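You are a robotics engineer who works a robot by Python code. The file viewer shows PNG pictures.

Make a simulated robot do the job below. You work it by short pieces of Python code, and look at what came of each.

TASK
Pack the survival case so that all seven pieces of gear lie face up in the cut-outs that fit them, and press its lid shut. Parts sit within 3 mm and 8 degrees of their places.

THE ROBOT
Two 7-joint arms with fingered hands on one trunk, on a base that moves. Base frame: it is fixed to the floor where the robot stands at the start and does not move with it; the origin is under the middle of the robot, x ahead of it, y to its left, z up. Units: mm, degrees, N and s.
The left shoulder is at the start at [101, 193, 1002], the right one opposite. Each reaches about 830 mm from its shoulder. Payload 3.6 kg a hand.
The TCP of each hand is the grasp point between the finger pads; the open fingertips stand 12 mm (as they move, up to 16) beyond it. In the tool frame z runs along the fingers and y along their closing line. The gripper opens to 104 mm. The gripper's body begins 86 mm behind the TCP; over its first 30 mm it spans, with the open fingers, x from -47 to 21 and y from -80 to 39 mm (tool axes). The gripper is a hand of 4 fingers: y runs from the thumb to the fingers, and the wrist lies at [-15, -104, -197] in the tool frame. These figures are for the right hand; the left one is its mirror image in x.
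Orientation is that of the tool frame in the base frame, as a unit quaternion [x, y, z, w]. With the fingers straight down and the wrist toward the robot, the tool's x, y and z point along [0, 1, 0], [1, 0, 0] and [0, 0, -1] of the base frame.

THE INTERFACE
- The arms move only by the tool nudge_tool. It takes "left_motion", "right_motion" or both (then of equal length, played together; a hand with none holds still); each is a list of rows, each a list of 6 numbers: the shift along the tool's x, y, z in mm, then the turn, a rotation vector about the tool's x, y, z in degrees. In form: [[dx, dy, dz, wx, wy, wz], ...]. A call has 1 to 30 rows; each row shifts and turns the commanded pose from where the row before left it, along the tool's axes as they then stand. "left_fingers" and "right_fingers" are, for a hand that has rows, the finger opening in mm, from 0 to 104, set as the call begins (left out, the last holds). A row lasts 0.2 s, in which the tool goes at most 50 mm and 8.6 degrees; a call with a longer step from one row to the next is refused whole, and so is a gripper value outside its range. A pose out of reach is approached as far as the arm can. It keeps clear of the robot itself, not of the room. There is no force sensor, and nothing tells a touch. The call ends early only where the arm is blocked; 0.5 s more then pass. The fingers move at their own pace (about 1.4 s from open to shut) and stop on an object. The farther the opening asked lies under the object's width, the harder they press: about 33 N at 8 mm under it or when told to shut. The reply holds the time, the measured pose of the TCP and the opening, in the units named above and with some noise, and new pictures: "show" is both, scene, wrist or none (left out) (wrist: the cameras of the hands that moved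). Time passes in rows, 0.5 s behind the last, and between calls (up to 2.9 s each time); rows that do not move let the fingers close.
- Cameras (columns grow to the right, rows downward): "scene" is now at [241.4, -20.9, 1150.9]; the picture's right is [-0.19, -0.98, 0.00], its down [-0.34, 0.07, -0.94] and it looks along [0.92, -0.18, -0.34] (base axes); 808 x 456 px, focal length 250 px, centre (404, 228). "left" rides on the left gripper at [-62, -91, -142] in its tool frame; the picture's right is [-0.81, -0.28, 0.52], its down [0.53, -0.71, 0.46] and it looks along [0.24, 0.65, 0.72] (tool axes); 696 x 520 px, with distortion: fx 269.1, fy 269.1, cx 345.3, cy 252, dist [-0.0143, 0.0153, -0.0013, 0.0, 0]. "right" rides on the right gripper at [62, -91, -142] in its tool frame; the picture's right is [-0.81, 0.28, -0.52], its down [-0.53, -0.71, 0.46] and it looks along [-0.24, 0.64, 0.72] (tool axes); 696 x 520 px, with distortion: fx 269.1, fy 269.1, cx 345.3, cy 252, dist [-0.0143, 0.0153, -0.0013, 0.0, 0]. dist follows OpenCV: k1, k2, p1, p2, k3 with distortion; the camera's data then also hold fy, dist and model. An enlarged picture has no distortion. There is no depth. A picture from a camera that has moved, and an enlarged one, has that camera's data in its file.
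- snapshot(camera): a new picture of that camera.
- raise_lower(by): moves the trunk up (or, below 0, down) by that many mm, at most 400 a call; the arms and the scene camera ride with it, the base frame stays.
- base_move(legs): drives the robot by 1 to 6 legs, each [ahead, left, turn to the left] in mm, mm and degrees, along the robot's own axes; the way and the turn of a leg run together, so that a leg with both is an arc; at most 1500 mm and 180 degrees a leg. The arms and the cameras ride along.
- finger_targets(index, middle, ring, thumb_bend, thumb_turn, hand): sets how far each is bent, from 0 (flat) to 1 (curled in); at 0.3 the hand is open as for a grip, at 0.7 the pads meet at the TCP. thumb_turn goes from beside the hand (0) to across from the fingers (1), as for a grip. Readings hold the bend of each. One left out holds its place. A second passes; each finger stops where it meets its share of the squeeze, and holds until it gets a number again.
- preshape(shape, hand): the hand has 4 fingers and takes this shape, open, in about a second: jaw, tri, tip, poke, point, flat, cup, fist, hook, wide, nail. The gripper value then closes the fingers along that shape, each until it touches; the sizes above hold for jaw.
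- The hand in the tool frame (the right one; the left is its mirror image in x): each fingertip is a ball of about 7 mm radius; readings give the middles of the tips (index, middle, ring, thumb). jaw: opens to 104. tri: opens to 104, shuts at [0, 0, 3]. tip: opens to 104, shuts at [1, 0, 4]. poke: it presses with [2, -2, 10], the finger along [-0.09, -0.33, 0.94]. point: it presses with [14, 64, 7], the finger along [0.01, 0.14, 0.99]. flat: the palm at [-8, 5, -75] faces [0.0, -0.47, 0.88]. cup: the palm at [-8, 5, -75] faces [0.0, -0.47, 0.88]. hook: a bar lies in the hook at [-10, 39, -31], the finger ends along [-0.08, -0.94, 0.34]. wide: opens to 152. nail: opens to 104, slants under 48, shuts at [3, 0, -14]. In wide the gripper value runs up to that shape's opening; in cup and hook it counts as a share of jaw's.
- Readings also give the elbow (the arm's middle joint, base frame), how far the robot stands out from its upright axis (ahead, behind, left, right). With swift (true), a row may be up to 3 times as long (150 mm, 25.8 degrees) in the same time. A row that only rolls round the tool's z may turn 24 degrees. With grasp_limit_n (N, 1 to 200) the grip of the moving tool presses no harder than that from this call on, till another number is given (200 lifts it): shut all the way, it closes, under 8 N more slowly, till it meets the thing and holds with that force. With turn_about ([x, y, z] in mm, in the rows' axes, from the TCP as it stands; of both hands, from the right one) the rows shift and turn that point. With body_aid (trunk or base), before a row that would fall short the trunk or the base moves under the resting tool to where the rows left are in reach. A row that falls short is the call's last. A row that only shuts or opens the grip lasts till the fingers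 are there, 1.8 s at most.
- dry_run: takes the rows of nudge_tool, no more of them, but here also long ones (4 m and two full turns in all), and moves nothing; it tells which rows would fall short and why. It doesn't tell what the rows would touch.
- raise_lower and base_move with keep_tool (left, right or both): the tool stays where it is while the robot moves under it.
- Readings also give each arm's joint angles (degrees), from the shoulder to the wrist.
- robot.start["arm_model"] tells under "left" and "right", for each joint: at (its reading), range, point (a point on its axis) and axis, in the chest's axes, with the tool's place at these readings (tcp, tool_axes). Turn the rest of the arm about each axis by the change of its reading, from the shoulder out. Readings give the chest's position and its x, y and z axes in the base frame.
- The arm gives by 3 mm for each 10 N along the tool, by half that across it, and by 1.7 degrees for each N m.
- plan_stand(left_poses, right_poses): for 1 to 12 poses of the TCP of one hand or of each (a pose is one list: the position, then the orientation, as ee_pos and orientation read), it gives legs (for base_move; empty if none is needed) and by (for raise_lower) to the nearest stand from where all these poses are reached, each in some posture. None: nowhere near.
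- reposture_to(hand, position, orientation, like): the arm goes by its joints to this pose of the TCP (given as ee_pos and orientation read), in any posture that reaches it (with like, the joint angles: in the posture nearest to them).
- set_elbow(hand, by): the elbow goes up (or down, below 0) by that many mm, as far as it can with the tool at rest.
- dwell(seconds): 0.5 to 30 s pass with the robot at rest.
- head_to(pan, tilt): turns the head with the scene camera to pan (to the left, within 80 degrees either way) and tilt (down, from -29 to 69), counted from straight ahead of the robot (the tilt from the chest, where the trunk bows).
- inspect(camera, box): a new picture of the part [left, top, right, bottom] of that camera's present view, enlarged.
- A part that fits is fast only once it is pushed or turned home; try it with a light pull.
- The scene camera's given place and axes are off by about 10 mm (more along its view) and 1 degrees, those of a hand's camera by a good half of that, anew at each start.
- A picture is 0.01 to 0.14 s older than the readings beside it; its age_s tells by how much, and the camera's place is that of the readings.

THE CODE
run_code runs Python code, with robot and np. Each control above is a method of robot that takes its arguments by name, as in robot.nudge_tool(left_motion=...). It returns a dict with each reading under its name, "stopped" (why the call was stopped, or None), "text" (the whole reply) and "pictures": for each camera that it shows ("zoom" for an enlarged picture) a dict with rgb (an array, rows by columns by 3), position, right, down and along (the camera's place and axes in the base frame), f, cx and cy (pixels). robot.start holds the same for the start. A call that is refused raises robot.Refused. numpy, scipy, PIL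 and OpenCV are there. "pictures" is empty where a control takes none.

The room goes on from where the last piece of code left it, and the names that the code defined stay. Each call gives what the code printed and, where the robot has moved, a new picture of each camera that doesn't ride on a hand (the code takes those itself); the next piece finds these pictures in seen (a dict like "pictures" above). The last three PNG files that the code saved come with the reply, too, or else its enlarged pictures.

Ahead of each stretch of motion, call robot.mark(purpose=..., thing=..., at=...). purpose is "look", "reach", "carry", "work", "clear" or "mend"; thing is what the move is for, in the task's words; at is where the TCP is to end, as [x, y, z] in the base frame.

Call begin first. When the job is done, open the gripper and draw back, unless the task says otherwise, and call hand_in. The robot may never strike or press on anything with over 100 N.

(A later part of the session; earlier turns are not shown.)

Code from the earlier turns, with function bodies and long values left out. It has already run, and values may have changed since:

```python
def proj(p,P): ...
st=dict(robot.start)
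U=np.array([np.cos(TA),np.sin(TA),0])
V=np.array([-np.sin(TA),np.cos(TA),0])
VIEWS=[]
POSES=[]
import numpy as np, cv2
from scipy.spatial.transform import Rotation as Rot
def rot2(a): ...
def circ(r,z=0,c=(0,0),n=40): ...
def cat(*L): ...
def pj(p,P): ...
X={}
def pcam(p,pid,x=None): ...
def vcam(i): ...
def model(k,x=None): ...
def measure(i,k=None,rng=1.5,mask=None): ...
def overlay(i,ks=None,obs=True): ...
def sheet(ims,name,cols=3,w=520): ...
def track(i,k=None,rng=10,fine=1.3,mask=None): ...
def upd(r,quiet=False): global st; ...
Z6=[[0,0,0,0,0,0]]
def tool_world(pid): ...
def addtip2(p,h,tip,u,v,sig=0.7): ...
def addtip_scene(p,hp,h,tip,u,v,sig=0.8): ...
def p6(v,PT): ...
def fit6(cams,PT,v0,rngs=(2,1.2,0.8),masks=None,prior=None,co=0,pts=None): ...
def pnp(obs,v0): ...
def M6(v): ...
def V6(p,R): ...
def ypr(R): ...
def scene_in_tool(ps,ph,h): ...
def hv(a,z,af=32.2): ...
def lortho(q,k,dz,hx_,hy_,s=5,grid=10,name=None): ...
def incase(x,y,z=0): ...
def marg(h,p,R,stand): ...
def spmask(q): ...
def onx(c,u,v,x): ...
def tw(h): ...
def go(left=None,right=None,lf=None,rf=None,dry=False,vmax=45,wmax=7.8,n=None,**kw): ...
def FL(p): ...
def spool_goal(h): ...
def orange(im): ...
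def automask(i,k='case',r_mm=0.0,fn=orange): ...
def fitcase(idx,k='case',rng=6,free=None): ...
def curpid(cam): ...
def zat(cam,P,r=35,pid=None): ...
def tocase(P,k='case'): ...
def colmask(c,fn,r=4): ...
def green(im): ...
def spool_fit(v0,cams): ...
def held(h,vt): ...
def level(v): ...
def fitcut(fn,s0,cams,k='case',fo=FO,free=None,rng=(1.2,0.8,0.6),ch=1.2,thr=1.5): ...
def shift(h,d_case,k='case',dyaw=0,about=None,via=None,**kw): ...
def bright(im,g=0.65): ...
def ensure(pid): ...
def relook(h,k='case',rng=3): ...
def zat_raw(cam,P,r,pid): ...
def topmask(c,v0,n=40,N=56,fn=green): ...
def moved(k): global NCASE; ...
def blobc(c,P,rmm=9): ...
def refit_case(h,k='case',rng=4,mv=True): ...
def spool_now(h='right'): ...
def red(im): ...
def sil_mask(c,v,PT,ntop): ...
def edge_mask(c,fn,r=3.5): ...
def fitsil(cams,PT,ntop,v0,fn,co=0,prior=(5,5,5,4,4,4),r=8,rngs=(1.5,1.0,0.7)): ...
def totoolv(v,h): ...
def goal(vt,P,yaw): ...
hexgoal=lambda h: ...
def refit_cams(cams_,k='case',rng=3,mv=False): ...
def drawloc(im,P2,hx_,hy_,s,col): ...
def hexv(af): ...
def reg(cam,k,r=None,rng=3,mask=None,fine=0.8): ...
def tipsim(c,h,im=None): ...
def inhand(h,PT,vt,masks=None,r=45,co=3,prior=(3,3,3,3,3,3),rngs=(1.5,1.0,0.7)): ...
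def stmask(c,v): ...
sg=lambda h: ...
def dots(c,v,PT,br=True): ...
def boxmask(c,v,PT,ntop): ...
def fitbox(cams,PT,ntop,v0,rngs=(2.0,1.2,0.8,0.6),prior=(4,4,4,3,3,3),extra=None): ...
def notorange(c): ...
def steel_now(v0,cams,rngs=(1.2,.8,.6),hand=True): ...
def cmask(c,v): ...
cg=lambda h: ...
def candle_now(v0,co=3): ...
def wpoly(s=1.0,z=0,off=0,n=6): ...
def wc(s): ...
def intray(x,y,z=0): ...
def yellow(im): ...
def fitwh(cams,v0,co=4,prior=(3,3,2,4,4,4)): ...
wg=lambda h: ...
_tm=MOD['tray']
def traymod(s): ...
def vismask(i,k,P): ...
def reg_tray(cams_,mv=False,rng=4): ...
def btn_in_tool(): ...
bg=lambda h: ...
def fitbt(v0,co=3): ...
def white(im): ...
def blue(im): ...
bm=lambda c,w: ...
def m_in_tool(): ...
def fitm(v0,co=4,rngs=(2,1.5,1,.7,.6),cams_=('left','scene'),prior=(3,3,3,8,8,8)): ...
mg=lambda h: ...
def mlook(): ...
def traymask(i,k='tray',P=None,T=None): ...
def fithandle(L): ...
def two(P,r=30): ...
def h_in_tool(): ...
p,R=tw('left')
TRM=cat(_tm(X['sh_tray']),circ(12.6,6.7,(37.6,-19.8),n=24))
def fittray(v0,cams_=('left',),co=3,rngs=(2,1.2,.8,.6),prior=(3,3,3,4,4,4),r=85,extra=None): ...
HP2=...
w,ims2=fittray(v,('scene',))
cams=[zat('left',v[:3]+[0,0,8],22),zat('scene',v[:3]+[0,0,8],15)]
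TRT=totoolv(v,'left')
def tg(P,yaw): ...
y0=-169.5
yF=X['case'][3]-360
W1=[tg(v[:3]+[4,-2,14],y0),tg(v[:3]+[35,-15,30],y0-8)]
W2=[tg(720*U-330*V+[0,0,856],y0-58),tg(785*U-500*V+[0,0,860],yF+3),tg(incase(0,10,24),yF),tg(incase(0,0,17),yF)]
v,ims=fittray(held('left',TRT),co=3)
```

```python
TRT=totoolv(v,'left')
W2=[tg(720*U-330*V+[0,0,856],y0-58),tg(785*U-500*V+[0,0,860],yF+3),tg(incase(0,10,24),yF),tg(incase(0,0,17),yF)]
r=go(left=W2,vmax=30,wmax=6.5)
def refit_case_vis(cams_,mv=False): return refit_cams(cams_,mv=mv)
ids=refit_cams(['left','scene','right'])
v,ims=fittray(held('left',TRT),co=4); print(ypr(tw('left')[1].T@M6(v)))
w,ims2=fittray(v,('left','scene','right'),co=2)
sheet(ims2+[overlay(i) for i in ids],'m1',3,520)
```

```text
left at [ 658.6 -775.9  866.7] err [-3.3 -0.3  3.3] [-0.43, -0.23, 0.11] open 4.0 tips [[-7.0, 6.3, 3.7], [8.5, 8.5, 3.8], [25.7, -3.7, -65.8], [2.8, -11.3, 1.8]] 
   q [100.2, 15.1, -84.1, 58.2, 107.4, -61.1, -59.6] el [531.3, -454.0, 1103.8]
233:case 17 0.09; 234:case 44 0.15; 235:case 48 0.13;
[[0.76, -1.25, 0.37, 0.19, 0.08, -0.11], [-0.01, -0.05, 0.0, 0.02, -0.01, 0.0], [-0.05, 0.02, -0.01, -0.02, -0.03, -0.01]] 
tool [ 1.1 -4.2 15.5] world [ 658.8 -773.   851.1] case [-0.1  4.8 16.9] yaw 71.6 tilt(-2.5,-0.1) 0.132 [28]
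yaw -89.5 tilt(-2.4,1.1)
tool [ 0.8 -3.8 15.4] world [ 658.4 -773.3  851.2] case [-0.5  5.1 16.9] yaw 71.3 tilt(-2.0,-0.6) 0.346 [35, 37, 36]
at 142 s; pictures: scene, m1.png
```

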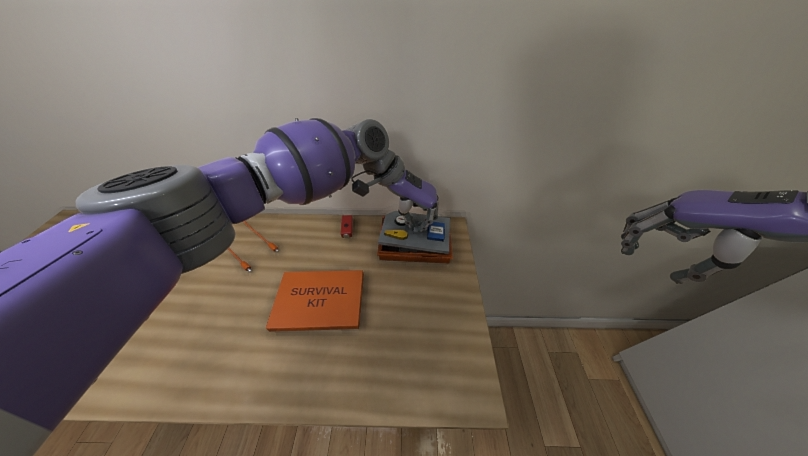

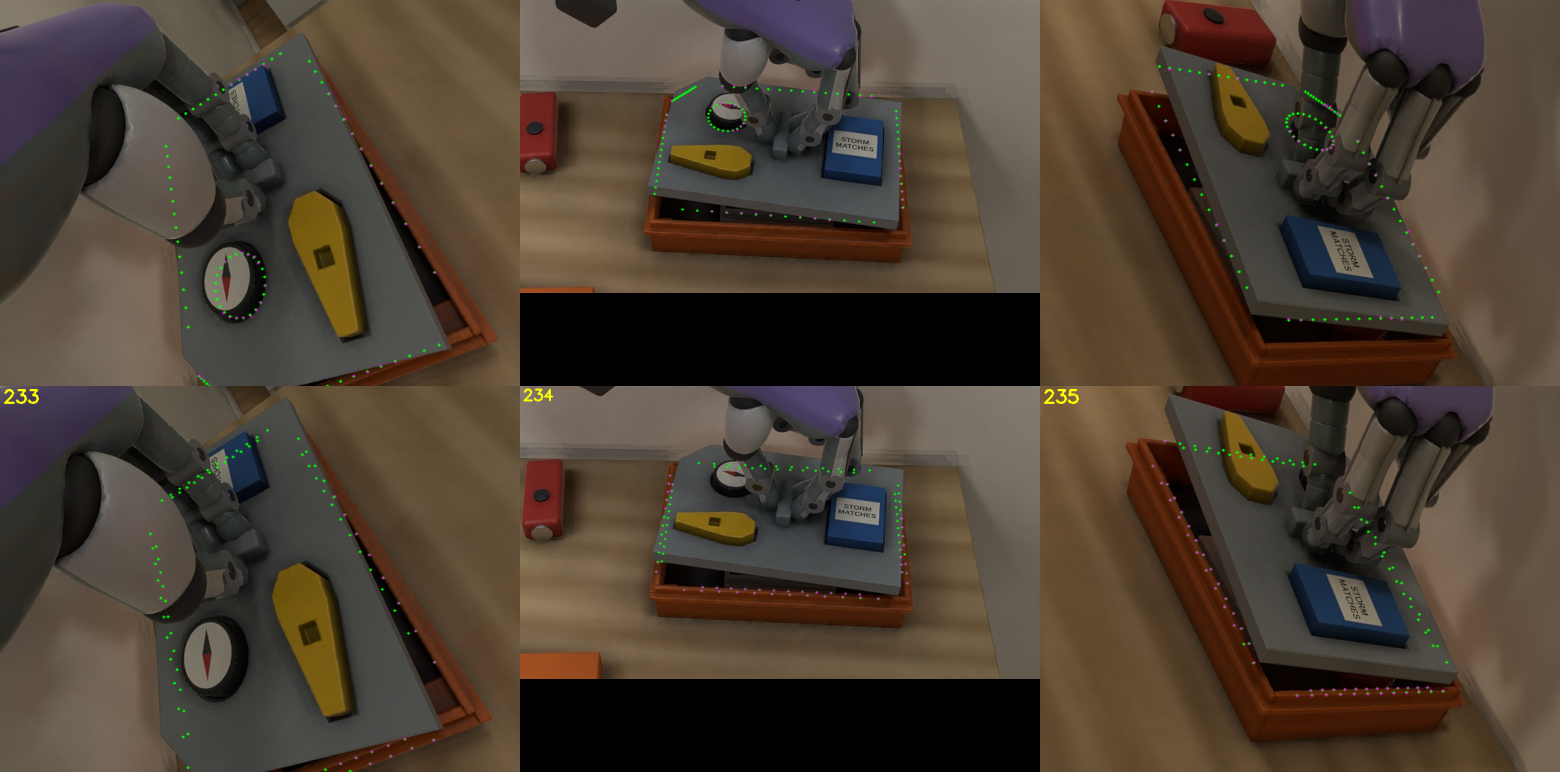

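```python
import inspect as _i
from PIL import Image
P0=incase(0,0,15)
cs={c:zat(c,P0,r=115) for c in ('scene','left','right')}
for c in cs:
    print(c,cs[c]['rgb'].shape)
    Image.fromarray(bright(cs[c]['rgb'])).save(f'/tmp/z_{c}.png')
```

```text
scene (456, 808, 3)
left (517, 696, 3)
right (517, 696, 3)
at 142 s; pictures: z_scene.png, z_left.png, z_right.png
```

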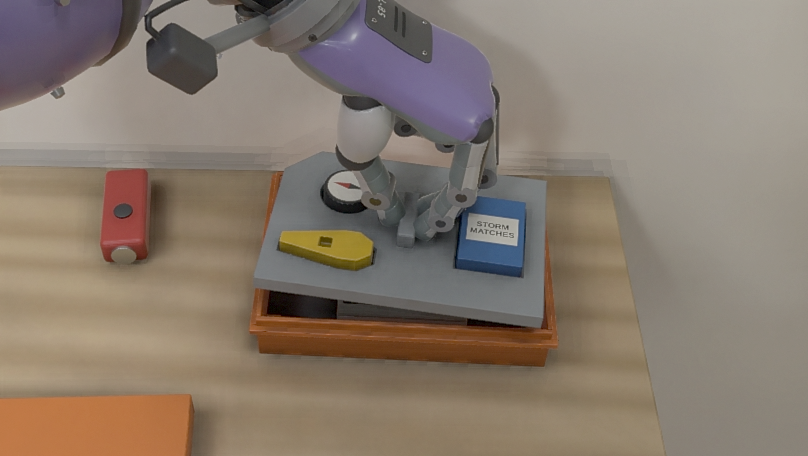

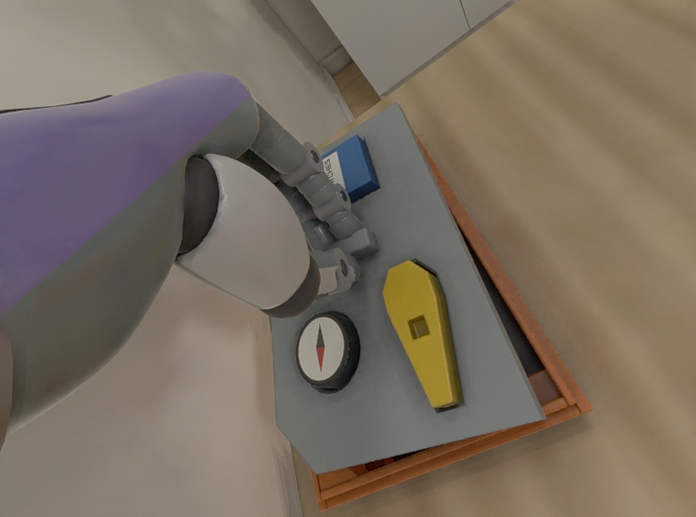

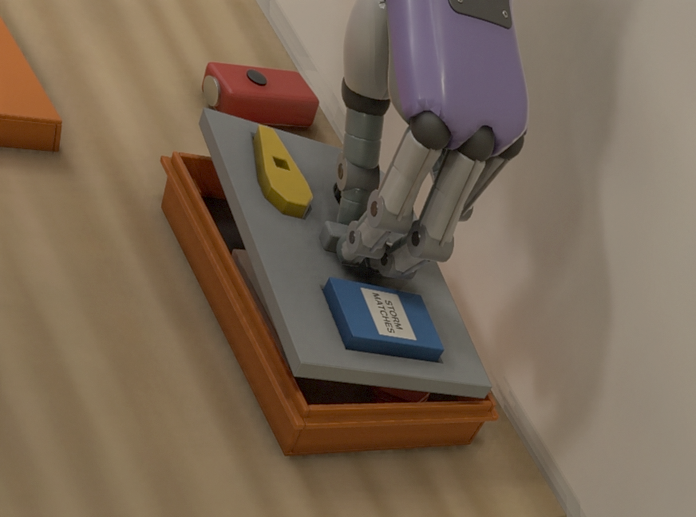

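```python
hx,hy=79.1,54.15
NL,NR,FR=np.array([hx,hy,0]),np.array([-hx,hy,0]),np.array([-hx,-hy,0])
obs=[(cs['scene'],NL,254.5,277),(cs['scene'],NR,543,318),(cs['scene'],FR,546.5,181.5),
(cs['left'],NL,542,419),(cs['left'],NR,395,103),
(cs['right'],NL,203,109),(cs['right'],NR,300,363),(cs['right'],FR,491,387)]
v0=V6(incase(0,0,20),rot2(72))
o=pnp(obs,v0); print(o)
v=o[0] if isinstance(o,tuple) else o
print(tocase(v[:3]),ypr(M6(v)))
for c in cs: Image.fromarray(dots(cs[c],v,TRM)).save(f'/tmp/z_{c}.png')
```

```text
(array([ 659.9, -775.4,  855.6,    3.7,    0.3,   66.8]), array([ 1.1,  2.3,  4. ,  0.8,  1.8,  0.4, -0.4,  4.1, -0.9, -0.4, -2.4, -1.9,  0.9,  1.4,  1.5,  1.1]))
[-2.1  3.  21.3] yaw 66.8 tilt(2.2,-2.8)
at 142 s; pictures: z_scene.png, z_left.png, z_right.png
```

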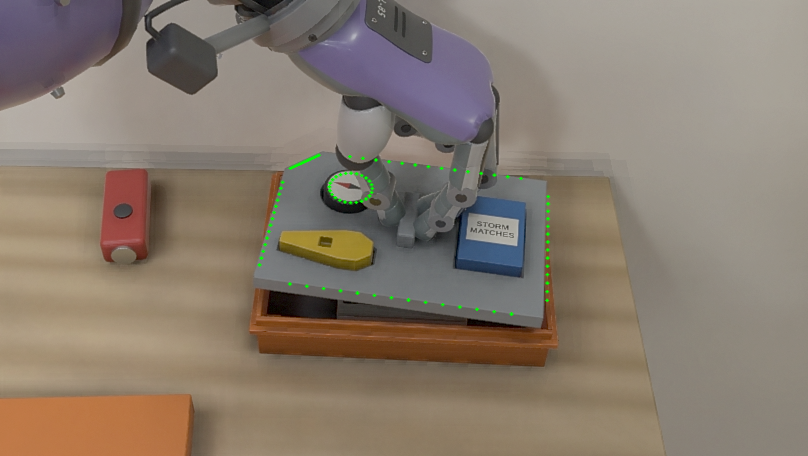

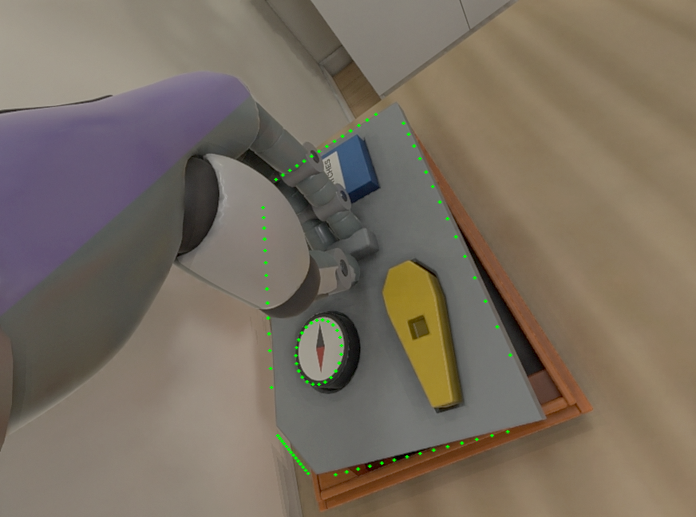

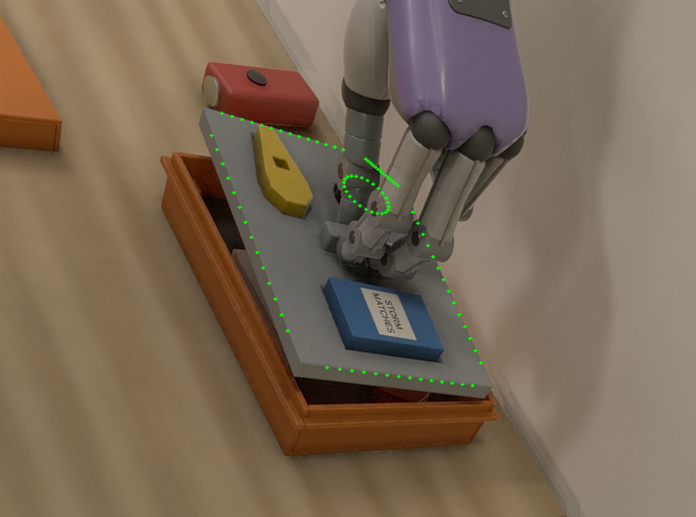

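```python
print([ (c,curpid(c),np.round(X.get(('d',curpid(c))),2).tolist()) for c in cs])
Pm=model('case'); print([a.shape for a in Pm])
L=np.array([tocase(p) for p in Pm[0]]); 
import collections
print(collections.Counter(np.round(L[:,2],1)))
for z in sorted(set(np.round(L[:,2],1))):
    m=np.abs(L[:,2]-z)<.06; print(z,m.sum(),L[m].min(0)[:2],L[m].max(0)[:2])
for c in cs:
    z=zat(c,incase(0,10,-5),r=85)
    im=np.ascontiguousarray(bright(z['rgb']))
    for a in pj(z,Pm[0]): cv2.circle(im,(int((a[0]-.5)*16),int((a[1]-.5)*16)),16,(0,255,0),-1,cv2.LINE_AA,4)
    Image.fromarray(im).resize((im.shape[1]*3//2,im.shape[0]*3//2),Image.BICUBIC).save(f'/tmp/z_{c}.png')
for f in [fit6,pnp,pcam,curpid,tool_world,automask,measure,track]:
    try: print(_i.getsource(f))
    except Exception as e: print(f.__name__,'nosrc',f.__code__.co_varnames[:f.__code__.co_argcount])
```

```text
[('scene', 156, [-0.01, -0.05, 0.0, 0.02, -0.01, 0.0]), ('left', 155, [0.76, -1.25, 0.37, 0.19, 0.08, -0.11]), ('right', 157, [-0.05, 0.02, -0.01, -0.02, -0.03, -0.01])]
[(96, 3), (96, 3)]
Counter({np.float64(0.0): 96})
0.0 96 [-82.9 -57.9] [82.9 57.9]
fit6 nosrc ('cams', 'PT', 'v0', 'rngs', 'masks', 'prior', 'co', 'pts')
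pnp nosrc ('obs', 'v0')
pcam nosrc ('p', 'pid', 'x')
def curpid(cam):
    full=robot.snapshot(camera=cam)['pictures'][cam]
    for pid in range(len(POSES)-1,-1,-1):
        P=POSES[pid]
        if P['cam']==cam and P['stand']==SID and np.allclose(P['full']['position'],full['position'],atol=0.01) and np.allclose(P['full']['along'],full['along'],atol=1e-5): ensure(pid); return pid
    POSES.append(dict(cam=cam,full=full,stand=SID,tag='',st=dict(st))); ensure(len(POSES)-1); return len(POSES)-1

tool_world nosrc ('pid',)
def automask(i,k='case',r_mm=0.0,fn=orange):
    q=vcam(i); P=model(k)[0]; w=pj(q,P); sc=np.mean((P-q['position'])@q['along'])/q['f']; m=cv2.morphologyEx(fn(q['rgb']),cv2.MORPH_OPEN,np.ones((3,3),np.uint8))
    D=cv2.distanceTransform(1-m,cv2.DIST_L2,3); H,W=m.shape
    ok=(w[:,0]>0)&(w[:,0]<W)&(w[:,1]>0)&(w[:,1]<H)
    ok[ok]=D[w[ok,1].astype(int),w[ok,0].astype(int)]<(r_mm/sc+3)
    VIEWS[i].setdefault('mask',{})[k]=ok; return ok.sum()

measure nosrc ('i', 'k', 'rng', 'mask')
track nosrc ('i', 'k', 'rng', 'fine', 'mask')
at 142 s; pictures: z_scene.png, z_left.png, z_right.png
```

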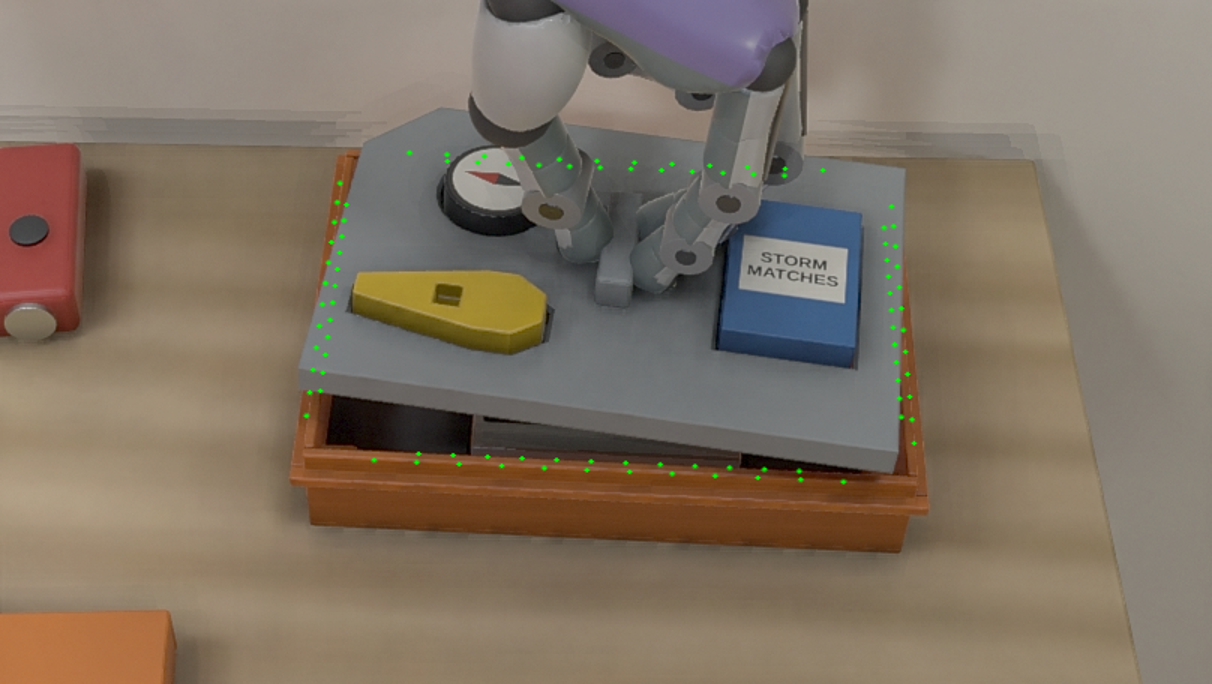

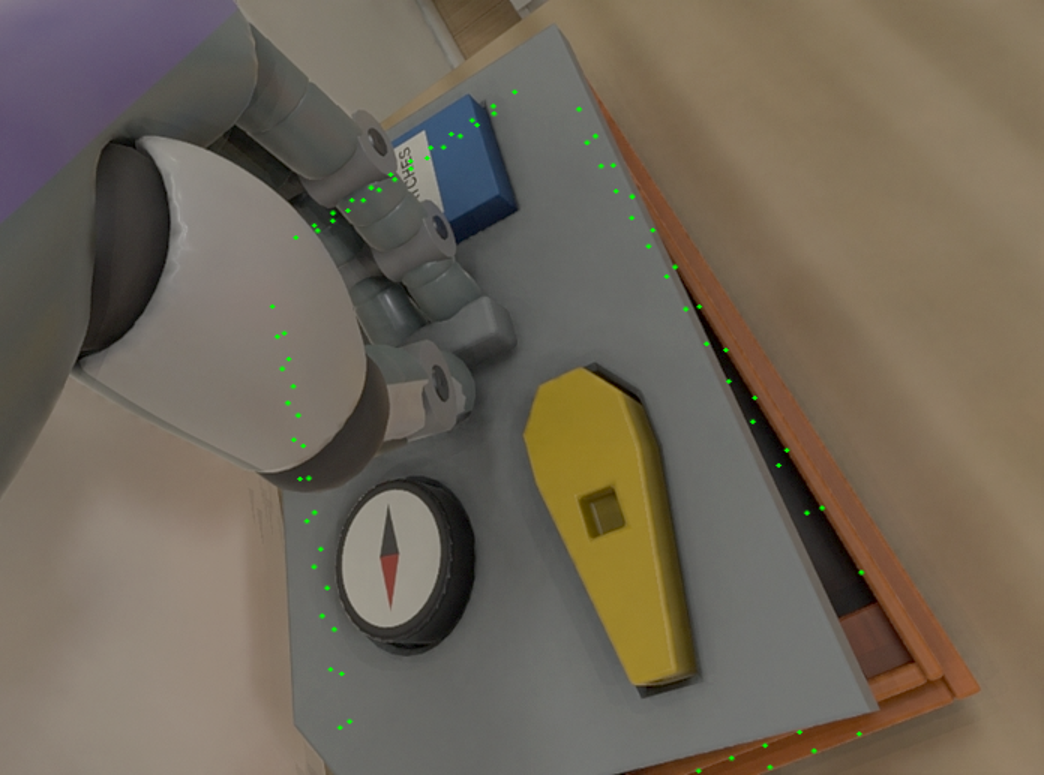

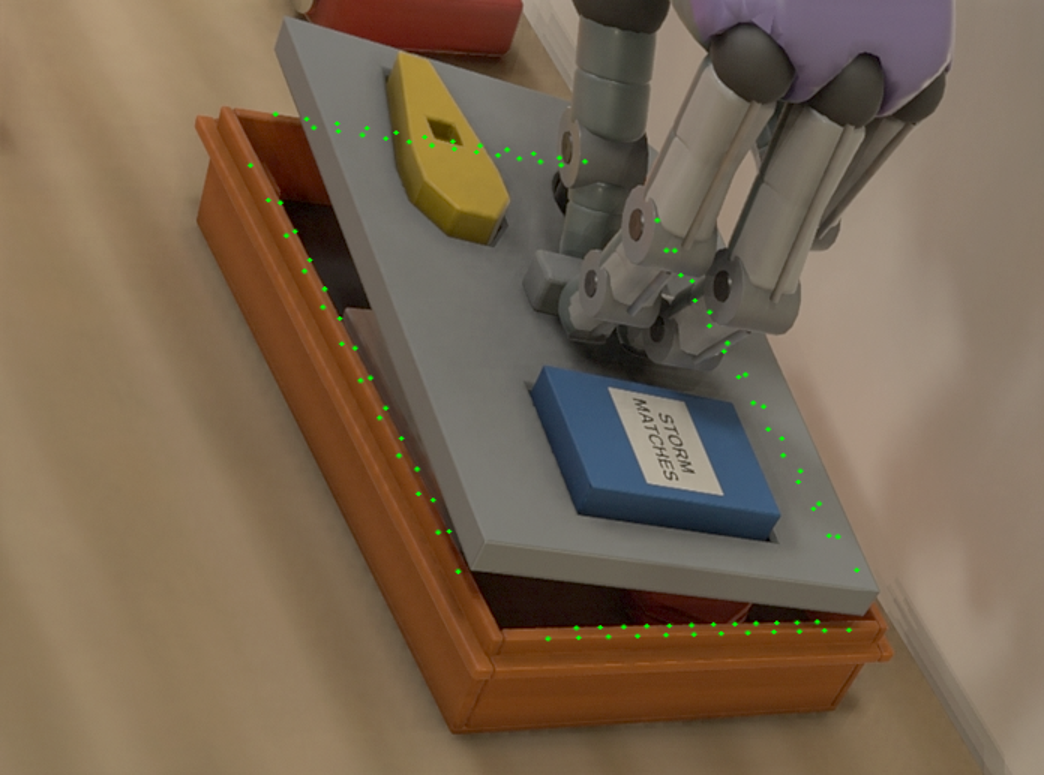

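```python
for i in range(len(VIEWS)-30,len(VIEWS)):
    w=VIEWS[i]; print(i,w['obj'],w['pid'],POSES[w['pid']]['cam'],list(w.keys()))
print([i for i,w in enumerate(VIEWS) if str(w['obj']).startswith('case')])
print(cs['scene'].keys())
```

```text
206 tray 124 scene ['pid', 'obj', 'p', 'mask']
207 matches 127 left ['pid', 'obj', 'p']
208 matches 128 scene ['pid', 'obj', 'p']
209 matches 127 left ['pid', 'obj', 'p', 'mask']
210 matches 127 left ['pid', 'obj', 'p', 'mask']
211 matches 129 left ['pid', 'obj', 'p', 'mask']
212 matches 130 left ['pid', 'obj', 'p', 'mask']
213 tray 134 left ['pid', 'obj', 'p', 'mask']
214 tray 135 scene ['pid', 'obj', 'p', 'mask']
215 tray 136 left ['pid', 'obj', 'p', 'mask']
216 tray 137 scene ['pid', 'obj', 'p', 'mask']
217 tray 138 left ['pid', 'obj', 'p', 'mask']
218 tray 139 scene ['pid', 'obj', 'p', 'mask']
219 tray 140 left ['pid', 'obj', 'p', 'mask']
220 tray 135 scene ['pid', 'obj', 'p', 'mask']
221 tray 141 left ['pid', 'obj', 'p', 'mask']
222 tray 142 scene ['pid', 'obj', 'p', 'mask']
223 tray 143 left ['pid', 'obj', 'p', 'mask']
224 tray 144 scene ['pid', 'obj', 'p', 'mask']
225 case 144 scene ['pid', 'obj', 'p', 'mask']
226 case 145 right ['pid', 'obj', 'p', 'mask']
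227 tray 146 left ['pid', 'obj', 'p', 'mask']
228 tray 147 scene ['pid', 'obj', 'p', 'mask']
229 tray 148 left ['pid', 'obj', 'p', 'mask']
230 tray 149 scene ['pid', 'obj', 'p', 'mask']
231 tray 150 left ['pid', 'obj', 'p', 'mask']
232 tray 151 scene ['pid', 'obj', 'p', 'mask']
233 case 155 left ['pid', 'obj', 'p', 'mask']
234 case 156 scene ['pid', 'obj', 'p', 'mask']
235 case 157 right ['pid', 'obj', 'p', 'mask']
[10, 31, 41, 57, 64, 83, 103, 108, 112, 114, 115, 116, 117, 118, 119, 120, 121, 122, 123, 124, 125, 126, 127, 128, 129, 130, 131, 132, 133, 134, 135, 136, 140, 141, 142, 143, 144, 145, 146, 147, 148, 149, 150, 151, 152, 153, 154, 155, 156, 165, 166, 167, 168, 169, 170, 171, 172, 173, 174, 175, 176, 225, 226, 233, 234, 235]
dict_keys(['position', 'right', 'down', 'along', 'f', 'cx', 'cy', 'age_s', 'rgb', '_c'])
at 142 s; pictures: none, as the robot has not moved
```

```python
def seg(a,b,n=None,trim=4,step=5):
    a=np.array(a,float);b=np.array(b,float);Ln=np.linalg.norm(b-a);t=(b-a)/Ln
    s=np.linspace(trim,Ln-trim,n or max(2,int((Ln-2*trim)/step)+1)); return a+s[:,None]*t,np.tile(t,(len(s),1))
def wire(c,segs,v,col=(0,255,0),im=None,sc=2):
    if im is None:
        im=bright(c['rgb']); im=cv2.resize(im,None,fx=sc,fy=sc,interpolation=cv2.INTER_CUBIC)
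    for a,b in segs:
        P=seg(a,b,trim=0,step=4)[0]@M6(v).T+v[:3]
        for w in pj(c,P)*sc: cv2.circle(im,(int((w[0]-.5)*16),int((w[1]-.5)*16)),16,col,-1,cv2.LINE_AA,4)
    return im
def rsegs(hx,hy,z): 
    c=[(hx,hy,z),(-hx,hy,z),(-hx,-hy,z),(hx,-hy,z)]; return [(c[i],c[(i+1)%4]) for i in range(4)]
def casev(): return V6(X['case'][:3],rot2(X['case'][3]))
for i,n in ((225,'a'),(226,'b')):
    q=vcam(i); Image.fromarray(wire(q,rsegs(80,55,0)+rsegs(86.1,61.1,-8)+rsegs(82.8,57.8,-33.3),casev())).save(f'/tmp/{n}.png')
```

```text
at 142 s; pictures: a.png, b.png
```

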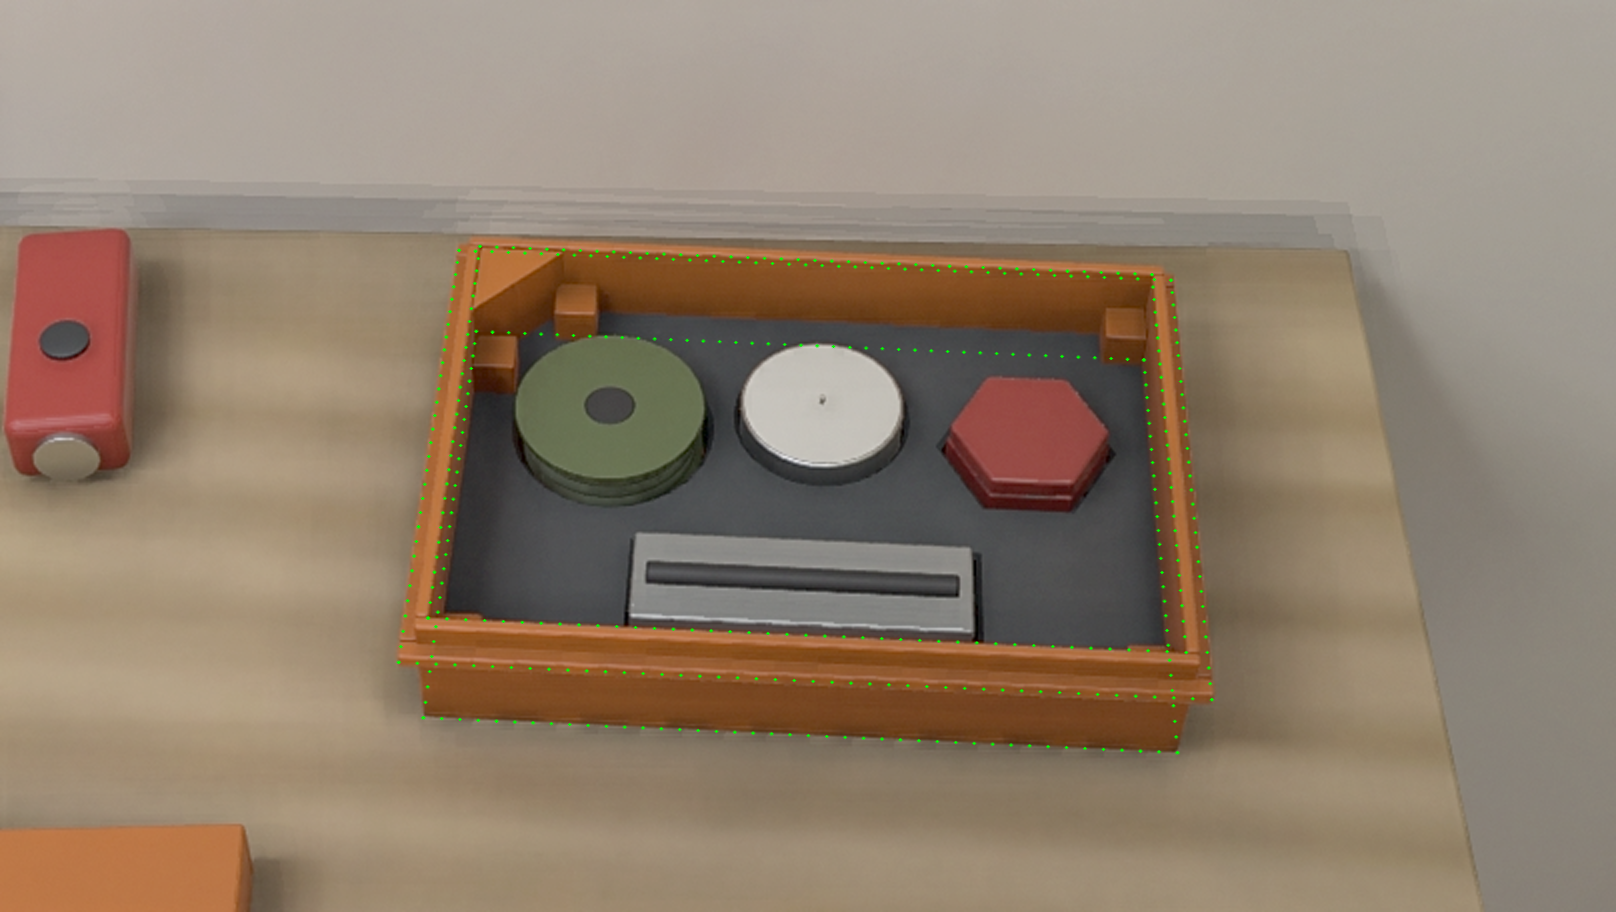

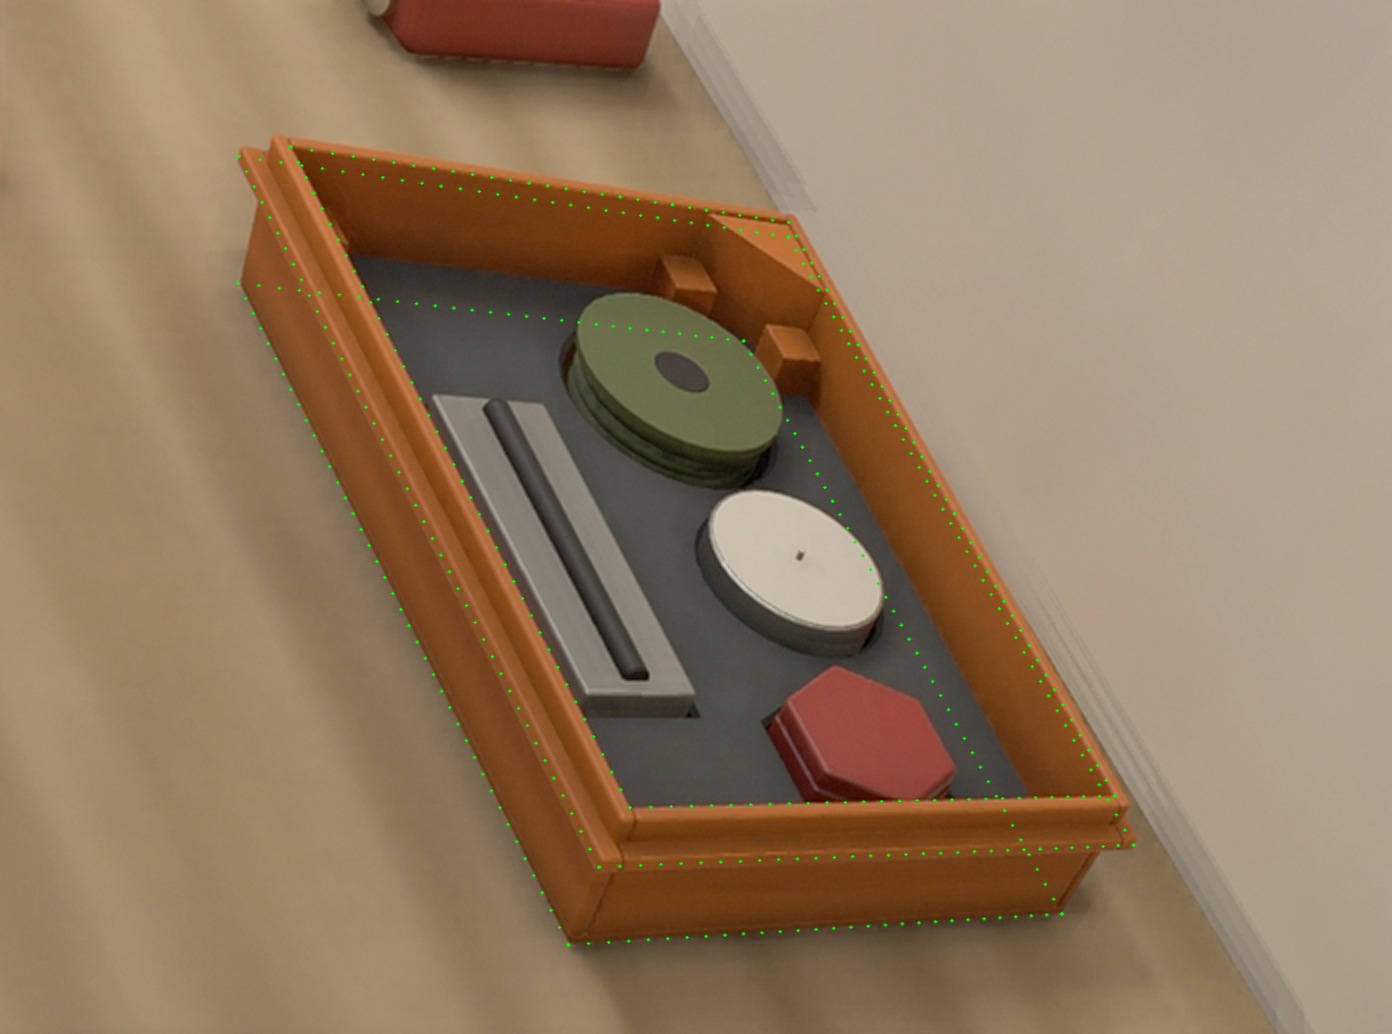

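```python
from scipy.optimize import least_squares
from scipy.ndimage import map_coordinates, gaussian_filter1d
def prism(pl,z0,z1):
    pl=np.array(pl,float); n=len(pl); c=pl.mean(0); F=[]; 
    for i in range(n):
        a,b=pl[i],pl[(i+1)%n]; t=(b-a)/np.linalg.norm(b-a); nn=np.array([t[1],-t[0]]); nn*=np.sign(nn@(a-c)); F.append((np.r_[nn,0],nn@a))
    F+=[(np.array([0,0,1.]),z1),(np.array([0,0,-1.]),-z0)]; E=[]
    for i in range(n):
        a,b=pl[i],pl[(i+1)%n]
        E+=[(np.r_[a,z1],np.r_[b,z1],i,n),(np.r_[a,z0],np.r_[b,z0],i,n+1),(np.r_[b,z0],np.r_[b,z1],i,(i+1)%n)]
    return dict(N=np.array([f[0] for f in F]),D=np.array([f[1] for f in F]),E=E)
def bx(x0,x1,y0,y1,z0,z1): return prism([(x0,y0),(x1,y0),(x1,y1),(x0,y1)],z0,z1)
def hit(pr,v,o,P,grow=-0.15):
    R=M6(v); o_=R.T@(o-v[:3]); d=(P-v[:3])@R-o_; num=pr['D']+grow-pr['N']@o_; den=d@pr['N'].T
    with np.errstate(all='ignore'): t=num/den
    t0=np.where(den<0,t,-np.inf).max(1); t1=np.where(den>0,t,np.inf).min(1); return (t0<t1)&(t0<1)&(t1>0)
def mkcase(fx=86.1,fy=61.1,f1=-7,f0=-9,ox=82.8,oy=57.8,zb=-33.3):
    return [bx(-ox,ox,55,oy,zb,0),bx(-ox,ox,-oy,-55,zb,0),bx(80,ox,-oy,oy,zb,0),bx(-ox,-80,-oy,oy,zb,0),
            bx(-fx,fx,oy-1,fy,f0,f1),bx(-fx,fx,-fy,-oy+1,f0,f1),bx(ox-1,fx,-fy,fy,f0,f1),bx(-fx,-ox+1,-fy,fy,f0,f1)]
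CASEB=mkcase(); FOAM=[bx(-80,80,-55,55,-33,-22)]
print(TRM[0][np.abs(TRM[0][:,2])<.1].round(1).tolist()[40:80])
```

```text
[[34.8, -54.2, 0.0], [42.9, -54.2, 0.0], [61.9, -51.8, 0.0], [63.0, -50.7, 0.0], [64.2, -49.5, 0.0], [65.3, -48.4, 0.0], [66.5, -47.2, 0.0], [67.6, -46.1, 0.0], [68.7, -44.9, 0.0], [69.9, -43.8, 0.0], [71.0, -42.6, 0.0], [72.2, -41.5, 0.0], [73.3, -40.4, 0.0], [74.5, -39.2, 0.0], [75.6, -38.1, 0.0], [76.8, -36.9, 0.0], [79.1, -23.9, 0.0], [79.1, -18.7, 0.0], [79.1, -13.5, 0.0], [79.1, -8.4, 0.0], [79.1, -3.2, 0.0], [79.1, 2.0, 0.0], [79.1, 7.2, 0.0], [79.1, 12.4, 0.0], [79.1, 17.6, 0.0], [79.1, 22.8, 0.0], [79.1, 28.0, 0.0], [79.1, 33.1, 0.0], [79.1, 38.3, 0.0], [79.1, 43.5, 0.0]]
at 142 s; pictures: none, as the robot has not moved
```

```python
def mktray(hx=79.1,hy=54.15,th=8.3,cl=113.7): return [prism([(hx,hy),(-hx,hy),(-hx,-hy),(cl-hy,-hy),(hx,hx-cl)],-th,0)]
TRB=mktray()
TRG=[bx(-5,5,-18,18,0,10),bx(-48.2-19,-48.2+19,-28,28,0,7.5),bx(42.8-30,42.8+30,27.1-12,27.1+12,0,7),bx(37.8-14,37.8+14,-19.9-14,-19.9+14,0,7)]
def camd(c,d,ctr):
    R=Rot.from_rotvec(np.radians(d[3:])).as_matrix(); q=dict(c); q['position']=R@(np.array(c['position'])-ctr)+ctr+d[:3]
    for k in('right','down','along'): q[k]=R@np.array(c[k])
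    return q
def pp(c,P):
    d=P-c['position']; z=d@c['along']; return np.c_[c['cx']+c['f']*(d@c['right'])/z,c['cy']+c['f']*(d@c['down'])/z]
def samples(c,prs,v,occ,sil=True,step=4,hands=()):
    """edge points (object frame), tangents, outward side and ids that this camera sees"""
    R=M6(v); o=np.array(c['position']); ol=R.T@(o-v[:3]); out=[]
    for ip,pr in enumerate(prs):
        fr=pr['N']@ol-pr['D']>0
        for ie,(a,b,f,g) in enumerate(pr['E']):
            if not(fr[f] or fr[g]): continue
            s=fr[f]!=fr[g]
            if sil and not s: continue
            Ln=np.linalg.norm(b-a)
            if Ln<6: continue
            n=max(2,int((Ln-4)/step)+1); fs=np.linspace(2/Ln,1-2/Ln,n); P=a+fs[:,None]*(b-a); W=P@R.T+v[:3]; ok=np.ones(n,bool)
            for q,vq in occ: ok&=~hit(q,vq,o,W+ (o-W)/np.linalg.norm(o-W,axis=1)[:,None]*0.5,grow=-0.05 if any(q is z for z in prs) else 1.0)
            for (h0,h1,r) in hands:
                for t in np.linspace(0,1,8):
                    h=h0+t*(h1-h0); d=W-o; Ld=np.linalg.norm(d,axis=1); d=d/Ld[:,None]; tt=np.clip(d@(h-o),0,Ld); ok&=np.linalg.norm(o+d*tt[:,None]-h,axis=1)>r
            for k in np.where(ok)[0]: out.append((ip,ie,fs[k],s))
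    return out
def spts(prs,S):
    A=np.array([prs[i]['E'][e][0] for i,e,f,s in S]);B=np.array([prs[i]['E'][e][1] for i,e,f,s in S]);f=np.array([s[2] for s in S])[:,None]
    T=(B-A)/np.linalg.norm(B-A,axis=1)[:,None]; N=np.array([prs[i]['N'][prs[i]['E'][e][2]]+prs[i]['N'][prs[i]['E'][e][3]] for i,e,f,s in S]); return A+f*(B-A),T,N
def meas(c,prs,v,S,rng,kind,thr=None):
    P,T,N=spts(prs,S); R=M6(v); W=P@R.T+v[:3]; w=pp(c,W); t=pp(c,W+T@R.T)-w; t/=np.linalg.norm(t,axis=1)[:,None]; n=np.c_[t[:,1],-t[:,0]]
    n*=np.sign(((pp(c,W+N@R.T)-w)*n).sum(1))[:,None]; sc=((W-c['position'])@c['along'])/c['f']; H,Wd=c['rgb'].shape[:2]; im=c['rgb'].astype(float)
    ch=[im[...,0]-im[...,1]] if kind=='or' else [im[...,k] for k in range(3)]
    M=np.zeros((len(P),2)); ok=np.zeros(len(P),bool)
    for k in range(len(P)):
        r=rng/sc[k]; s=np.arange(-r-3,r+3.01,.25); q=w[k]+s[:,None,None]*n[k]+np.linspace(-1.5,1.5,5)[None,:,None]/sc[k]*t[k]
        if q.min()<1 or q[...,0].max()>Wd-1 or q[...,1].max()>H-1: continue
        G=np.array([gaussian_filter1d(map_coordinates(x,[q[...,1]-.5,q[...,0]-.5],order=1).mean(1),3,order=1,mode='nearest')*4 for x in ch])
        g=-G[0] if kind=='or' else np.linalg.norm(G,axis=0)
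        pk=[j for j in range(1,len(s)-1) if abs(s[j])<=r and g[j]>=g[j-1] and g[j]>g[j+1] and g[j]>(thr or(5 if kind=='or' else 4))]
        if not pk: continue
        j=max(pk,key=lambda j:g[j]*np.exp(-.5*(s[j]/r)**2)); dj=.5*(g[j-1]-g[j+1])/(g[j-1]-2*g[j]+g[j+1]); M[k]=w[k]+(s[j]+.25*dj)*n[k]; ok[k]=True
    return dict(S=[s for s,o in zip(S,ok) if o],M=M[ok],n=n[ok],sc=sc[ok])
def eres(c,prs,v,m):
    if not len(m['S']): return np.zeros(0)
    P=spts(prs,m['S'])[0] if 'P' not in m else m['P']; return ((pp(c,P@M6(v).T+v[:3])-m['M'])*m['n']).sum(1)*m['sc']
print(np.abs(pp(cs['scene'],Pm[0])-pj(cs['scene'],Pm[0])).max())
vs=[225,226,176,175,174,173,172,171,170]
qs=[vcam(i) for i in vs]; print([(VIEWS[i]['obj'],POSES[VIEWS[i]['pid']]['cam']) for i in vs])
def owncase(i):
    k='case'
    return k
q2=qs[:2]; th=np.array([86.1,61.1,-7,-9,82.8,57.8,-33.3]); D=np.zeros((2,6)); ctr=X['case'][:3]; vc=casev()
for rng in (1.5,1,.8):
    B=mkcase(*th); ms=[]
    for c,d in zip(q2,D):
        c_=camd(c,d,ctr); ms.append(meas(c_,B,vc,samples(c_,B,vc,[(b,vc) for b in B+FOAM]),rng,'or'))
    def F(x):
        B=mkcase(*x[:7]); D=x[7:].reshape(-1,6); return np.r_[np.concatenate([eres(camd(c,d,ctr),B,vc,m) for c,d,m in zip(q2,D,ms)])/.2,(D/[.5,.5,.5,.1,.1,.1]).ravel(),(x[:7]-[86.1,61.1,-7,-9,82.8,57.8,-33.3])/1.]
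    r=least_squares(F,np.r_[th,D.ravel()],loss='soft_l1'); th=r.x[:7]; D=r.x[7:].reshape(-1,6); print(th.round(2).tolist(),D.round(2).tolist(),np.median(np.abs(r.fun))*.2,len(r.fun))
def showm(c,ms,sc=2):
    im=cv2.resize(bright(c['rgb']),None,fx=sc,fy=sc,interpolation=cv2.INTER_CUBIC)
    for prs,v,m,col in ms:
        if not len(m['S']): continue
        e=eres(c,prs,v,m)
        for w,ee in zip(pp(c,spts(prs,m['S'])[0]@M6(v).T+v[:3])*sc,e): cv2.circle(im,(int((w[0]-.5)*16),int((w[1]-.5)*16)),22,col if abs(ee)<.4 else (255,0,0),-1,cv2.LINE_AA,4)
    return im
B=mkcase(*th)
for c,d,m,n in zip(q2,D,ms,'ab'): Image.fromarray(showm(camd(c,d,ctr),[(B,vc,m,(0,255,0))])).save(f'/tmp/{n}.png')
```

```text
1.1368683772161603e-13
[('case', 'scene'), ('case', 'right'), ('case', 'right'), ('case', 'scene'), ('case', 'left'), ('case', 'right'), ('case', 'scene'), ('case', 'left'), ('case', 'right')]
[86.29, 61.25, -6.12, -9.03, 82.58, 57.58, -33.03] [[0.37, -0.11, -0.59, -0.01, 0.17, 0.02], [0.26, 0.21, -0.35, -0.06, 0.06, 0.02]] 0.03827057772194165 481
[86.32, 61.3, -6.26, -8.94, 82.58, 57.59, -33.02] [[0.34, -0.09, -0.54, -0.0, 0.18, 0.02], [0.27, 0.22, -0.36, -0.06, 0.06, 0.02]] 0.03836350195987486 481
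[86.32, 61.3, -6.26, -8.93, 82.58, 57.58, -33.02] [[0.33, -0.09, -0.53, -0.0, 0.19, 0.03], [0.27, 0.22, -0.36, -0.06, 0.06, 0.02]] 0.03767619062250033 480
at 142 s; pictures: a.png, b.png
```

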